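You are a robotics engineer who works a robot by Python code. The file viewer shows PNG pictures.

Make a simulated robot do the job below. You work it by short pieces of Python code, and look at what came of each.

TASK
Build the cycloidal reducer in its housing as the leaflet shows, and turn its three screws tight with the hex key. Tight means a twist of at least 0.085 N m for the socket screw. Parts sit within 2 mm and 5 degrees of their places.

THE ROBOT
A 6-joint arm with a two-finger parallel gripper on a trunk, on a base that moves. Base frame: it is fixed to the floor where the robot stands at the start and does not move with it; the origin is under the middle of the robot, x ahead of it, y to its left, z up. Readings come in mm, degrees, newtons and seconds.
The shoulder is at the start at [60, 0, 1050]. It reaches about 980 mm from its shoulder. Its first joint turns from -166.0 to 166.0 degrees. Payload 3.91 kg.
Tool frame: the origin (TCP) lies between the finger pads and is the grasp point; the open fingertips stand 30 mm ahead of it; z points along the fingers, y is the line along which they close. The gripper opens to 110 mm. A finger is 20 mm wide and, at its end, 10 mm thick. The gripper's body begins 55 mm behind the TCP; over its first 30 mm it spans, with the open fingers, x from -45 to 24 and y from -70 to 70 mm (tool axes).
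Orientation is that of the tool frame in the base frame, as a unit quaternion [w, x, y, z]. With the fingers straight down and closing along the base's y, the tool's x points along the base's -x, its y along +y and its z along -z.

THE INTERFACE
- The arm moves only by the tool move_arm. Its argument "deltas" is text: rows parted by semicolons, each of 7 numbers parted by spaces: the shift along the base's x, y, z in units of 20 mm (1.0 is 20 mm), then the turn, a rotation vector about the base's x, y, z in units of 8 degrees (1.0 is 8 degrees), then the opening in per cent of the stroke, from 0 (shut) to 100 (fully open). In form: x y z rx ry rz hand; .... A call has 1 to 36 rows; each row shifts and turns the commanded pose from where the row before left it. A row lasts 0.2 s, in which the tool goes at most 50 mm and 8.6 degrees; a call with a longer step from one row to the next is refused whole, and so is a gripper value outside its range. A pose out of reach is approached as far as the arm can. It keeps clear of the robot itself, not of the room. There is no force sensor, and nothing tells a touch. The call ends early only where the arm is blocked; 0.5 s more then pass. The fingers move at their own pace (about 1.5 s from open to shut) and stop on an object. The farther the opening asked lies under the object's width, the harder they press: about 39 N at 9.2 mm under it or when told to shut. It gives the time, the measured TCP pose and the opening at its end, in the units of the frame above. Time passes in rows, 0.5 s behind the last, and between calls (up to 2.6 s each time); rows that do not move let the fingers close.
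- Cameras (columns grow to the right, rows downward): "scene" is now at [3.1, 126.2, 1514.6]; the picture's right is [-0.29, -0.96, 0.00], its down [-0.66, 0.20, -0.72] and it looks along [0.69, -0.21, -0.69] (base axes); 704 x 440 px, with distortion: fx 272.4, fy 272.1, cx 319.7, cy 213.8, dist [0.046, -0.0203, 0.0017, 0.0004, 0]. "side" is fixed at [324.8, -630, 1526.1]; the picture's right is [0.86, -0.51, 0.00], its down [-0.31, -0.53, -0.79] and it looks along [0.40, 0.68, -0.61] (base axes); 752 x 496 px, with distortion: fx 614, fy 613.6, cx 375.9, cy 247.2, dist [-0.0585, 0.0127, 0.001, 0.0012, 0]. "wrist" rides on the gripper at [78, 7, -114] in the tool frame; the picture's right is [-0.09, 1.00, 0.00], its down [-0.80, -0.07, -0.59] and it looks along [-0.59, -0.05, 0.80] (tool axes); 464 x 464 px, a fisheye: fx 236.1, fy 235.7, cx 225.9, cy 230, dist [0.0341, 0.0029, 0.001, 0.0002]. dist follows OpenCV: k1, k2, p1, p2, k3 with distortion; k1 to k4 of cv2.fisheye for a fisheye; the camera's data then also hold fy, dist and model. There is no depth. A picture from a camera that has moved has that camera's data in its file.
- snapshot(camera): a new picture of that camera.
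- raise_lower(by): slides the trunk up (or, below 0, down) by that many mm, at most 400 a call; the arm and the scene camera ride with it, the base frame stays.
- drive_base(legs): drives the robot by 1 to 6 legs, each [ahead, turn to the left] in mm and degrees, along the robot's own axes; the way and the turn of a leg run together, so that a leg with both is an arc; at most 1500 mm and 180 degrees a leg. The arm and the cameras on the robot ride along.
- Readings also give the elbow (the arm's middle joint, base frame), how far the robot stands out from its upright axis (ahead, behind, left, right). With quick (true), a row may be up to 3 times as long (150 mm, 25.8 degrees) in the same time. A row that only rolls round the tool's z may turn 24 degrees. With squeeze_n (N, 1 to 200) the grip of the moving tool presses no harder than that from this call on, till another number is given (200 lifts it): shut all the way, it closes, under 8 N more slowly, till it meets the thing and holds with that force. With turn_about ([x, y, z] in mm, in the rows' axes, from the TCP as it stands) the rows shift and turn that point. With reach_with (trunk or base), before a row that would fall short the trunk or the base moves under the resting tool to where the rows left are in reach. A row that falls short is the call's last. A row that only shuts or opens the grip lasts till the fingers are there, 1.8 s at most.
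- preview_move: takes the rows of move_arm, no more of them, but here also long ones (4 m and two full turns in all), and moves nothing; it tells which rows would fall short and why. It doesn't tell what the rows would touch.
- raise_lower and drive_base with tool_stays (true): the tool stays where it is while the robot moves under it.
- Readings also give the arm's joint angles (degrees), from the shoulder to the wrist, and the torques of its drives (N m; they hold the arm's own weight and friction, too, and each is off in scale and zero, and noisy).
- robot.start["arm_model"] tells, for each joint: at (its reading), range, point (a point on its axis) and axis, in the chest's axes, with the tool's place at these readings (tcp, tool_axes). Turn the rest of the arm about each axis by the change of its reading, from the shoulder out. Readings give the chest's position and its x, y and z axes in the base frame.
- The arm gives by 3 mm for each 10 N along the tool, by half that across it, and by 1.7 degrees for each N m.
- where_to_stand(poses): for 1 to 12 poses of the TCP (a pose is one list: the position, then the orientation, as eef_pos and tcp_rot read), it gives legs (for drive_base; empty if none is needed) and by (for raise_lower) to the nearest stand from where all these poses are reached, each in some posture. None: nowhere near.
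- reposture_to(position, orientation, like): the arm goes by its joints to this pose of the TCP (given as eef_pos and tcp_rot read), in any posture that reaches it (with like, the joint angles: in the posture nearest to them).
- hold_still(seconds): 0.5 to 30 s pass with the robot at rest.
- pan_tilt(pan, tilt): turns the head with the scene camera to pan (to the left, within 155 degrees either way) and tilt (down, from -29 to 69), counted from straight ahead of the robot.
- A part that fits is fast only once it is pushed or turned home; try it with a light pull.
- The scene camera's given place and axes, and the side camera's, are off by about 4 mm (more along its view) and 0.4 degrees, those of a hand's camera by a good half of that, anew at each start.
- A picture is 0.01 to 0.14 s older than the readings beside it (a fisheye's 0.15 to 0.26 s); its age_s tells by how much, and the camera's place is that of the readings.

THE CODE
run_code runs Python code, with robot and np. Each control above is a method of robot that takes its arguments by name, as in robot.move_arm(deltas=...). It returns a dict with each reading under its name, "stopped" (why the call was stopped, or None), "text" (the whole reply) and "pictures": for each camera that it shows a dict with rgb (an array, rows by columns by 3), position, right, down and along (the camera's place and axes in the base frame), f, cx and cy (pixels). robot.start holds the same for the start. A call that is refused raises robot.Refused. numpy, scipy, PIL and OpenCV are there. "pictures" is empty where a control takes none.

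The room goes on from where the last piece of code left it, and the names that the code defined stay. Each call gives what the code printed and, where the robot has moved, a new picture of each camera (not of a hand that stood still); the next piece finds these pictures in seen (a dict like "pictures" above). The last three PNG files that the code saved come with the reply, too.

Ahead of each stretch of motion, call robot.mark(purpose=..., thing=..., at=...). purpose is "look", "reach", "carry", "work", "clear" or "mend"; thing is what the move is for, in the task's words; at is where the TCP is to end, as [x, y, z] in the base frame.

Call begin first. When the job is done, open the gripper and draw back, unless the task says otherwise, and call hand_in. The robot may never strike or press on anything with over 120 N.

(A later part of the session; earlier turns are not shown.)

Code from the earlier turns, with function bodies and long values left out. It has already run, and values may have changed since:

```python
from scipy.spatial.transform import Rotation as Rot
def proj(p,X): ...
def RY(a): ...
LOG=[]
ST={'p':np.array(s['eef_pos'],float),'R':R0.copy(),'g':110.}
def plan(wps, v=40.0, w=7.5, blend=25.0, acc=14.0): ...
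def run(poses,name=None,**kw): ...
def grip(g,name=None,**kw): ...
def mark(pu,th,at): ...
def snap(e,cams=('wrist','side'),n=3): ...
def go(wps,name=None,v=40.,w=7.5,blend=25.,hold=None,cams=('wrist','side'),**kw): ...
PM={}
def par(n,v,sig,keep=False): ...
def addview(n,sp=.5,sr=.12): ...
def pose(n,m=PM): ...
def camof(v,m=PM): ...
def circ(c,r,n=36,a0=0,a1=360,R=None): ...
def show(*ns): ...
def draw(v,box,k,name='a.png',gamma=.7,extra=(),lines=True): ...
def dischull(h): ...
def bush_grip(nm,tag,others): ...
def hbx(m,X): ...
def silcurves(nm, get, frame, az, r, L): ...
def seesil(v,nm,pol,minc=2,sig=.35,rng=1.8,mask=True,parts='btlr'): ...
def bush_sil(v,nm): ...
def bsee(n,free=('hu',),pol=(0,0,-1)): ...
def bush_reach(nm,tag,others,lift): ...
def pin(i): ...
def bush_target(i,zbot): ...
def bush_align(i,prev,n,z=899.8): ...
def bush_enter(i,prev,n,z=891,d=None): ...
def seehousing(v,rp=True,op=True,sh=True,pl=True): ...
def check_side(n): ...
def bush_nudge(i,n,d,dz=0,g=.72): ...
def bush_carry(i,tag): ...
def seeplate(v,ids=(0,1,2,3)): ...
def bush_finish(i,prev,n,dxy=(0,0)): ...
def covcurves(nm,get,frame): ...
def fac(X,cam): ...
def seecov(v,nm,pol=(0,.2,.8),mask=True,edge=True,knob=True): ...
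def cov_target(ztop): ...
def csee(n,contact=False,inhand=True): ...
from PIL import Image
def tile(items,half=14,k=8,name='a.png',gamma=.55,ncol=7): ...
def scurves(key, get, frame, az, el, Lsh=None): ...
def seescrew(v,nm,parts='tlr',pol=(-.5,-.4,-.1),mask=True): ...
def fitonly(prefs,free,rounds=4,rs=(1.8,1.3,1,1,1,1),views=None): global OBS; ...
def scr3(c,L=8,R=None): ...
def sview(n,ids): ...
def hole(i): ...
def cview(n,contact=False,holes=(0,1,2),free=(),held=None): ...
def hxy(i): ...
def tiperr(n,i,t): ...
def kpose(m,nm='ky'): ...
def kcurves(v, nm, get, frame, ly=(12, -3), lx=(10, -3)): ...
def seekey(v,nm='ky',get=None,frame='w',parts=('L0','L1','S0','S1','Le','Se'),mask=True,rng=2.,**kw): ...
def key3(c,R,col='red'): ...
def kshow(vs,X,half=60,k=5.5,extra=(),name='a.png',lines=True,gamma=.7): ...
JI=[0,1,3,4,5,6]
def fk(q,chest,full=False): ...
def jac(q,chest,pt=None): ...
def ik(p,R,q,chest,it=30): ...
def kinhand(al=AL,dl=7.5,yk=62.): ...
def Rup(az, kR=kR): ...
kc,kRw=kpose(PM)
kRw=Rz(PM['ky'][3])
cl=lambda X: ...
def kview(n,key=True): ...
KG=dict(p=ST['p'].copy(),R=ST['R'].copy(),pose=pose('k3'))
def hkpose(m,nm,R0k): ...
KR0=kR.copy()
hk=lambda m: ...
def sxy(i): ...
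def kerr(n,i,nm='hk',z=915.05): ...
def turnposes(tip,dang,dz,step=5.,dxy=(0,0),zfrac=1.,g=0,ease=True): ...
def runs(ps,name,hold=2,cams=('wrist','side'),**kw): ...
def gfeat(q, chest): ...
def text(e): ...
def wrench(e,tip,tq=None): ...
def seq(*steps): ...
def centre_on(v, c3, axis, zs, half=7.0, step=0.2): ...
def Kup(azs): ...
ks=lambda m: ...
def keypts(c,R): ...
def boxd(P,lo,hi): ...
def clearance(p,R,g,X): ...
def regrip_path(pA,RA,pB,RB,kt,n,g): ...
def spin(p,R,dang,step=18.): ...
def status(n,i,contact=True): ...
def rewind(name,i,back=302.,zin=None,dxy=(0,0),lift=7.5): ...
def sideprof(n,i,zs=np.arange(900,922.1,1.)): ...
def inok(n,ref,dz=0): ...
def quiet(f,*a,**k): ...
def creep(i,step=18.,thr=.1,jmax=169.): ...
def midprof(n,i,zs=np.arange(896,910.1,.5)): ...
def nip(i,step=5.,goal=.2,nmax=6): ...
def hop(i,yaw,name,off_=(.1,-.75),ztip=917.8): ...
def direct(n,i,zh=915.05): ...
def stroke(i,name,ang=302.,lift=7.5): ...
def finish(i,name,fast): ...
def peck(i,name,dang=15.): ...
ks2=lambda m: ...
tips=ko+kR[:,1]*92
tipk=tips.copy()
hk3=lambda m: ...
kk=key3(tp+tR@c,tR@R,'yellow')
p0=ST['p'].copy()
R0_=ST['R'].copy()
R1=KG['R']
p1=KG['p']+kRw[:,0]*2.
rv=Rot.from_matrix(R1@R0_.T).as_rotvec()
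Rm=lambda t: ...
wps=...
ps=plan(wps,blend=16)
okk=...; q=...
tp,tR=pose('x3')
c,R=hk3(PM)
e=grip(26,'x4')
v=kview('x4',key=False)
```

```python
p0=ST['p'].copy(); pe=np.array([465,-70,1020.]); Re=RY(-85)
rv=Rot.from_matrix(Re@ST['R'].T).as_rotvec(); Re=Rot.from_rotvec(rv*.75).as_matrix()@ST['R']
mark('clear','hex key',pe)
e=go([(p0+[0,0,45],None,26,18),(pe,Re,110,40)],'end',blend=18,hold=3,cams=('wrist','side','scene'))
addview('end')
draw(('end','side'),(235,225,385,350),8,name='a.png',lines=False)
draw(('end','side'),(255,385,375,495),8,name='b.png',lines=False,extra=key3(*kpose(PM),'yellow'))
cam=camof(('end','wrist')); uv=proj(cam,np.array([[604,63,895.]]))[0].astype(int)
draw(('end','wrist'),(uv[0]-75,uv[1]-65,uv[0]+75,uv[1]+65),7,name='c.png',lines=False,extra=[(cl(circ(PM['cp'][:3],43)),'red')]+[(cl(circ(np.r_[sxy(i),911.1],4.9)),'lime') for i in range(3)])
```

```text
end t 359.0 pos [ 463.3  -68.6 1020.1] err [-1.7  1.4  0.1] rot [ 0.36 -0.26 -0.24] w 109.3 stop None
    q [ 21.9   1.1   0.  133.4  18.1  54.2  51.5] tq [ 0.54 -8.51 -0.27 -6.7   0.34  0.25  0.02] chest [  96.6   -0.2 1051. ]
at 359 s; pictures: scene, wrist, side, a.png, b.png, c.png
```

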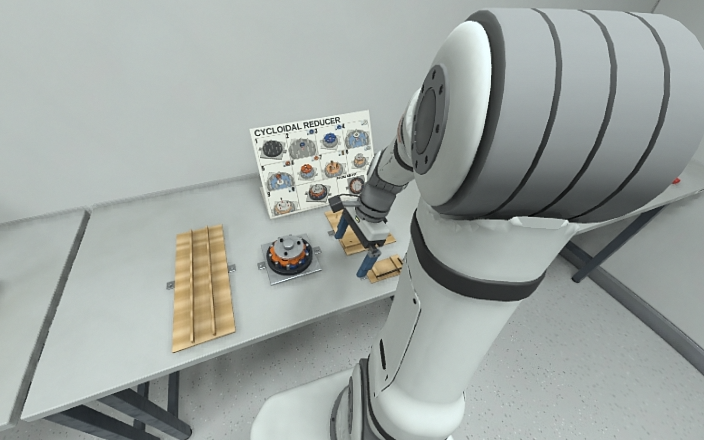

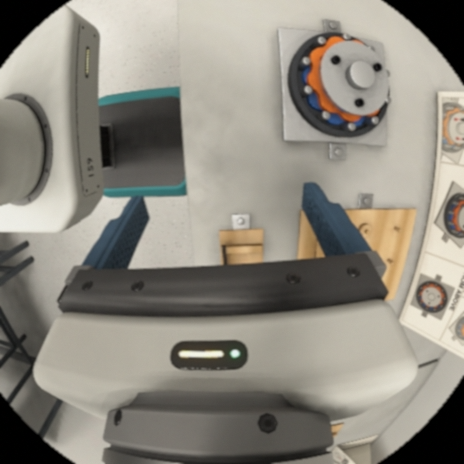

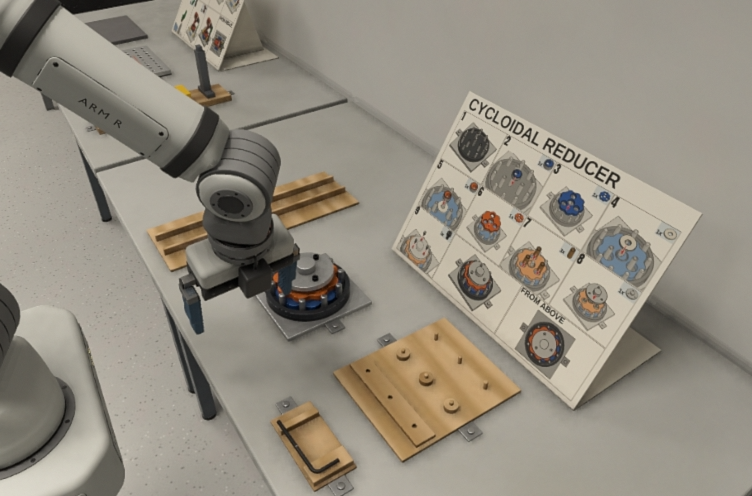

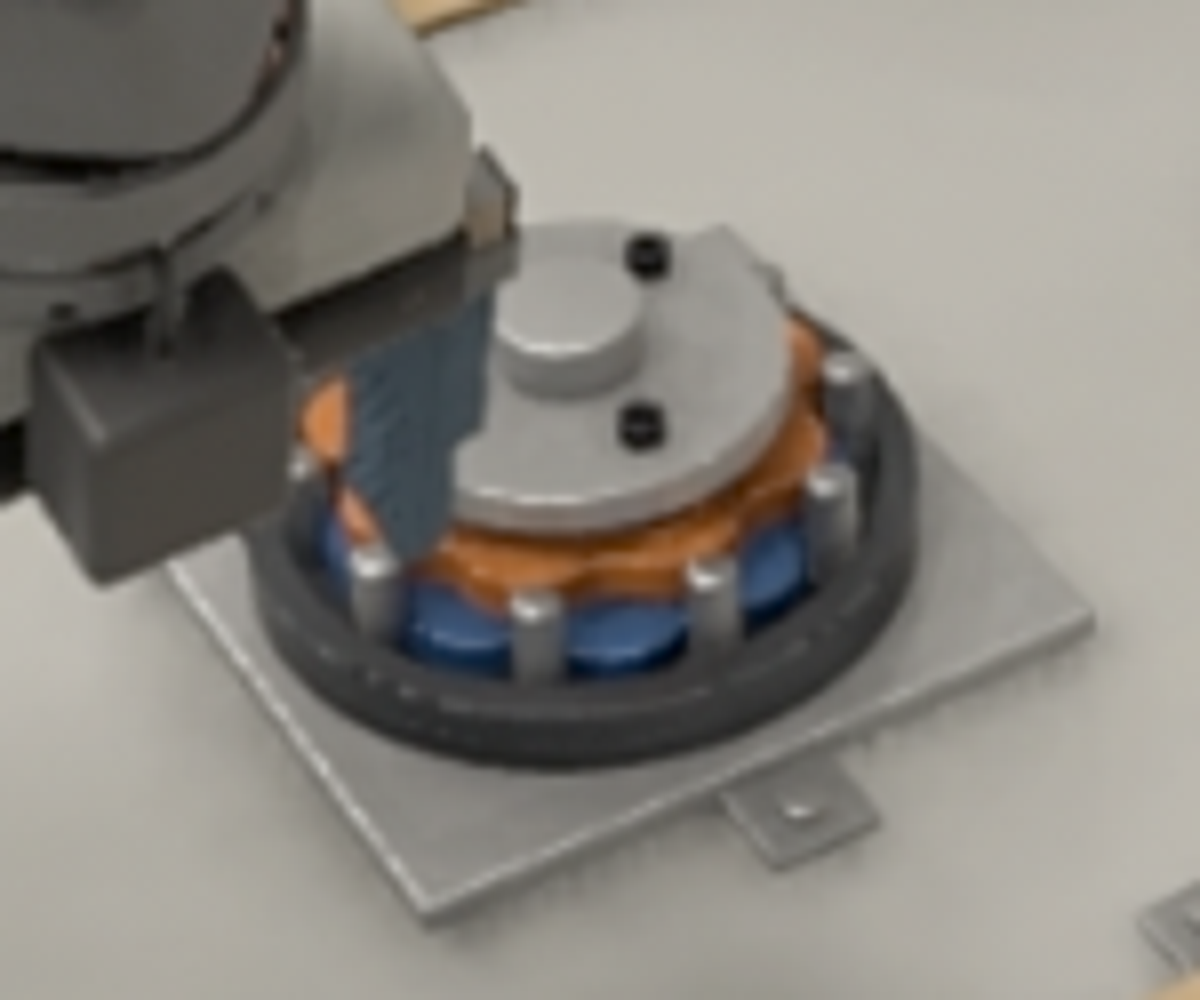

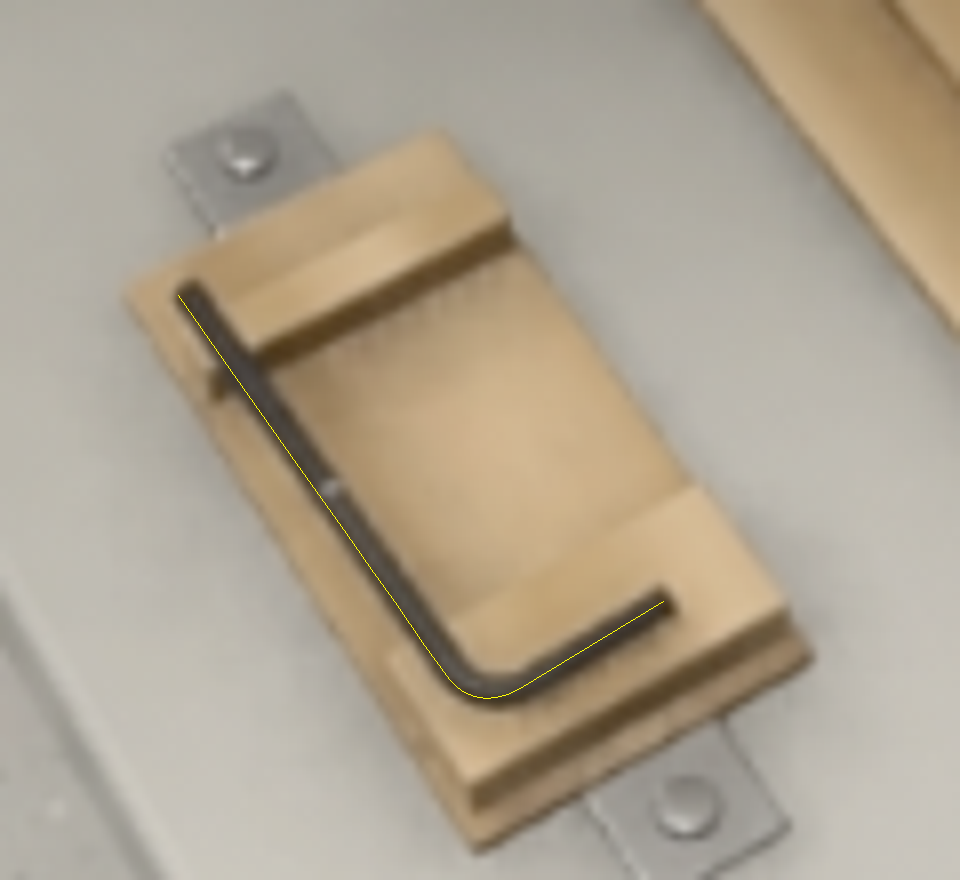

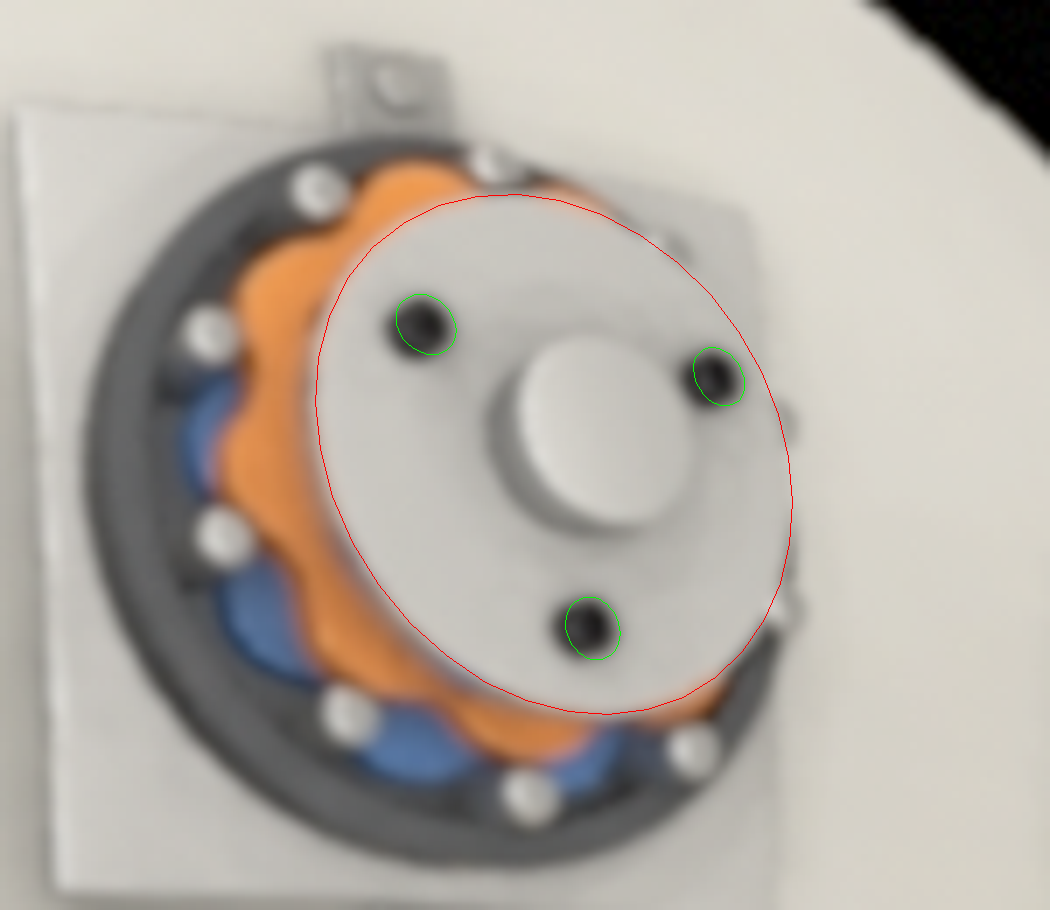

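```python
ims=[draw((n,'wrist'),(280,15,395,110),6,name=None,lines=False) for n in ['k3','x4']]
out=Image.new('RGB',(ims[0].width*2,ims[0].height)); [out.paste(im,(im.width*i,0)) for i,im in enumerate(ims)]; out.save('a.png')
v=cview('x0',holes=(),free=['cp']); print('cover rel housing',PM['cp']-PM['hs'])
```

```text
v_x0 [ 0.23 -0.36  1.36  0.1   0.05  0.01] +- [0.18 0.08 0.22 0.05 0.1  0.07]
cp [604.35  62.76 906.37 -87.31] +- [0.2  0.11 0.41 1.92]
off [-0.7   0.26  1.  ] [ 0.23 -0.13 -0.13]
cover rel housing [-0.1  -0.06  8.26  0.01]
at 359 s; pictures: a.png
```

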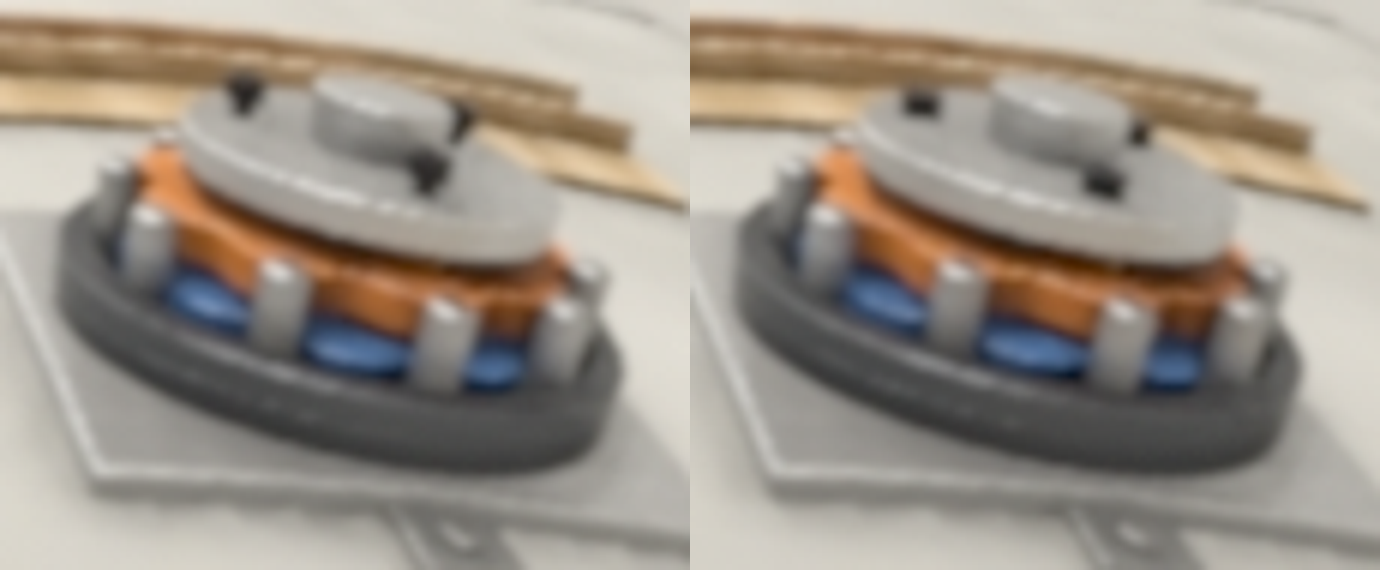

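Request:
hand_in()

```text
Handed in.
```

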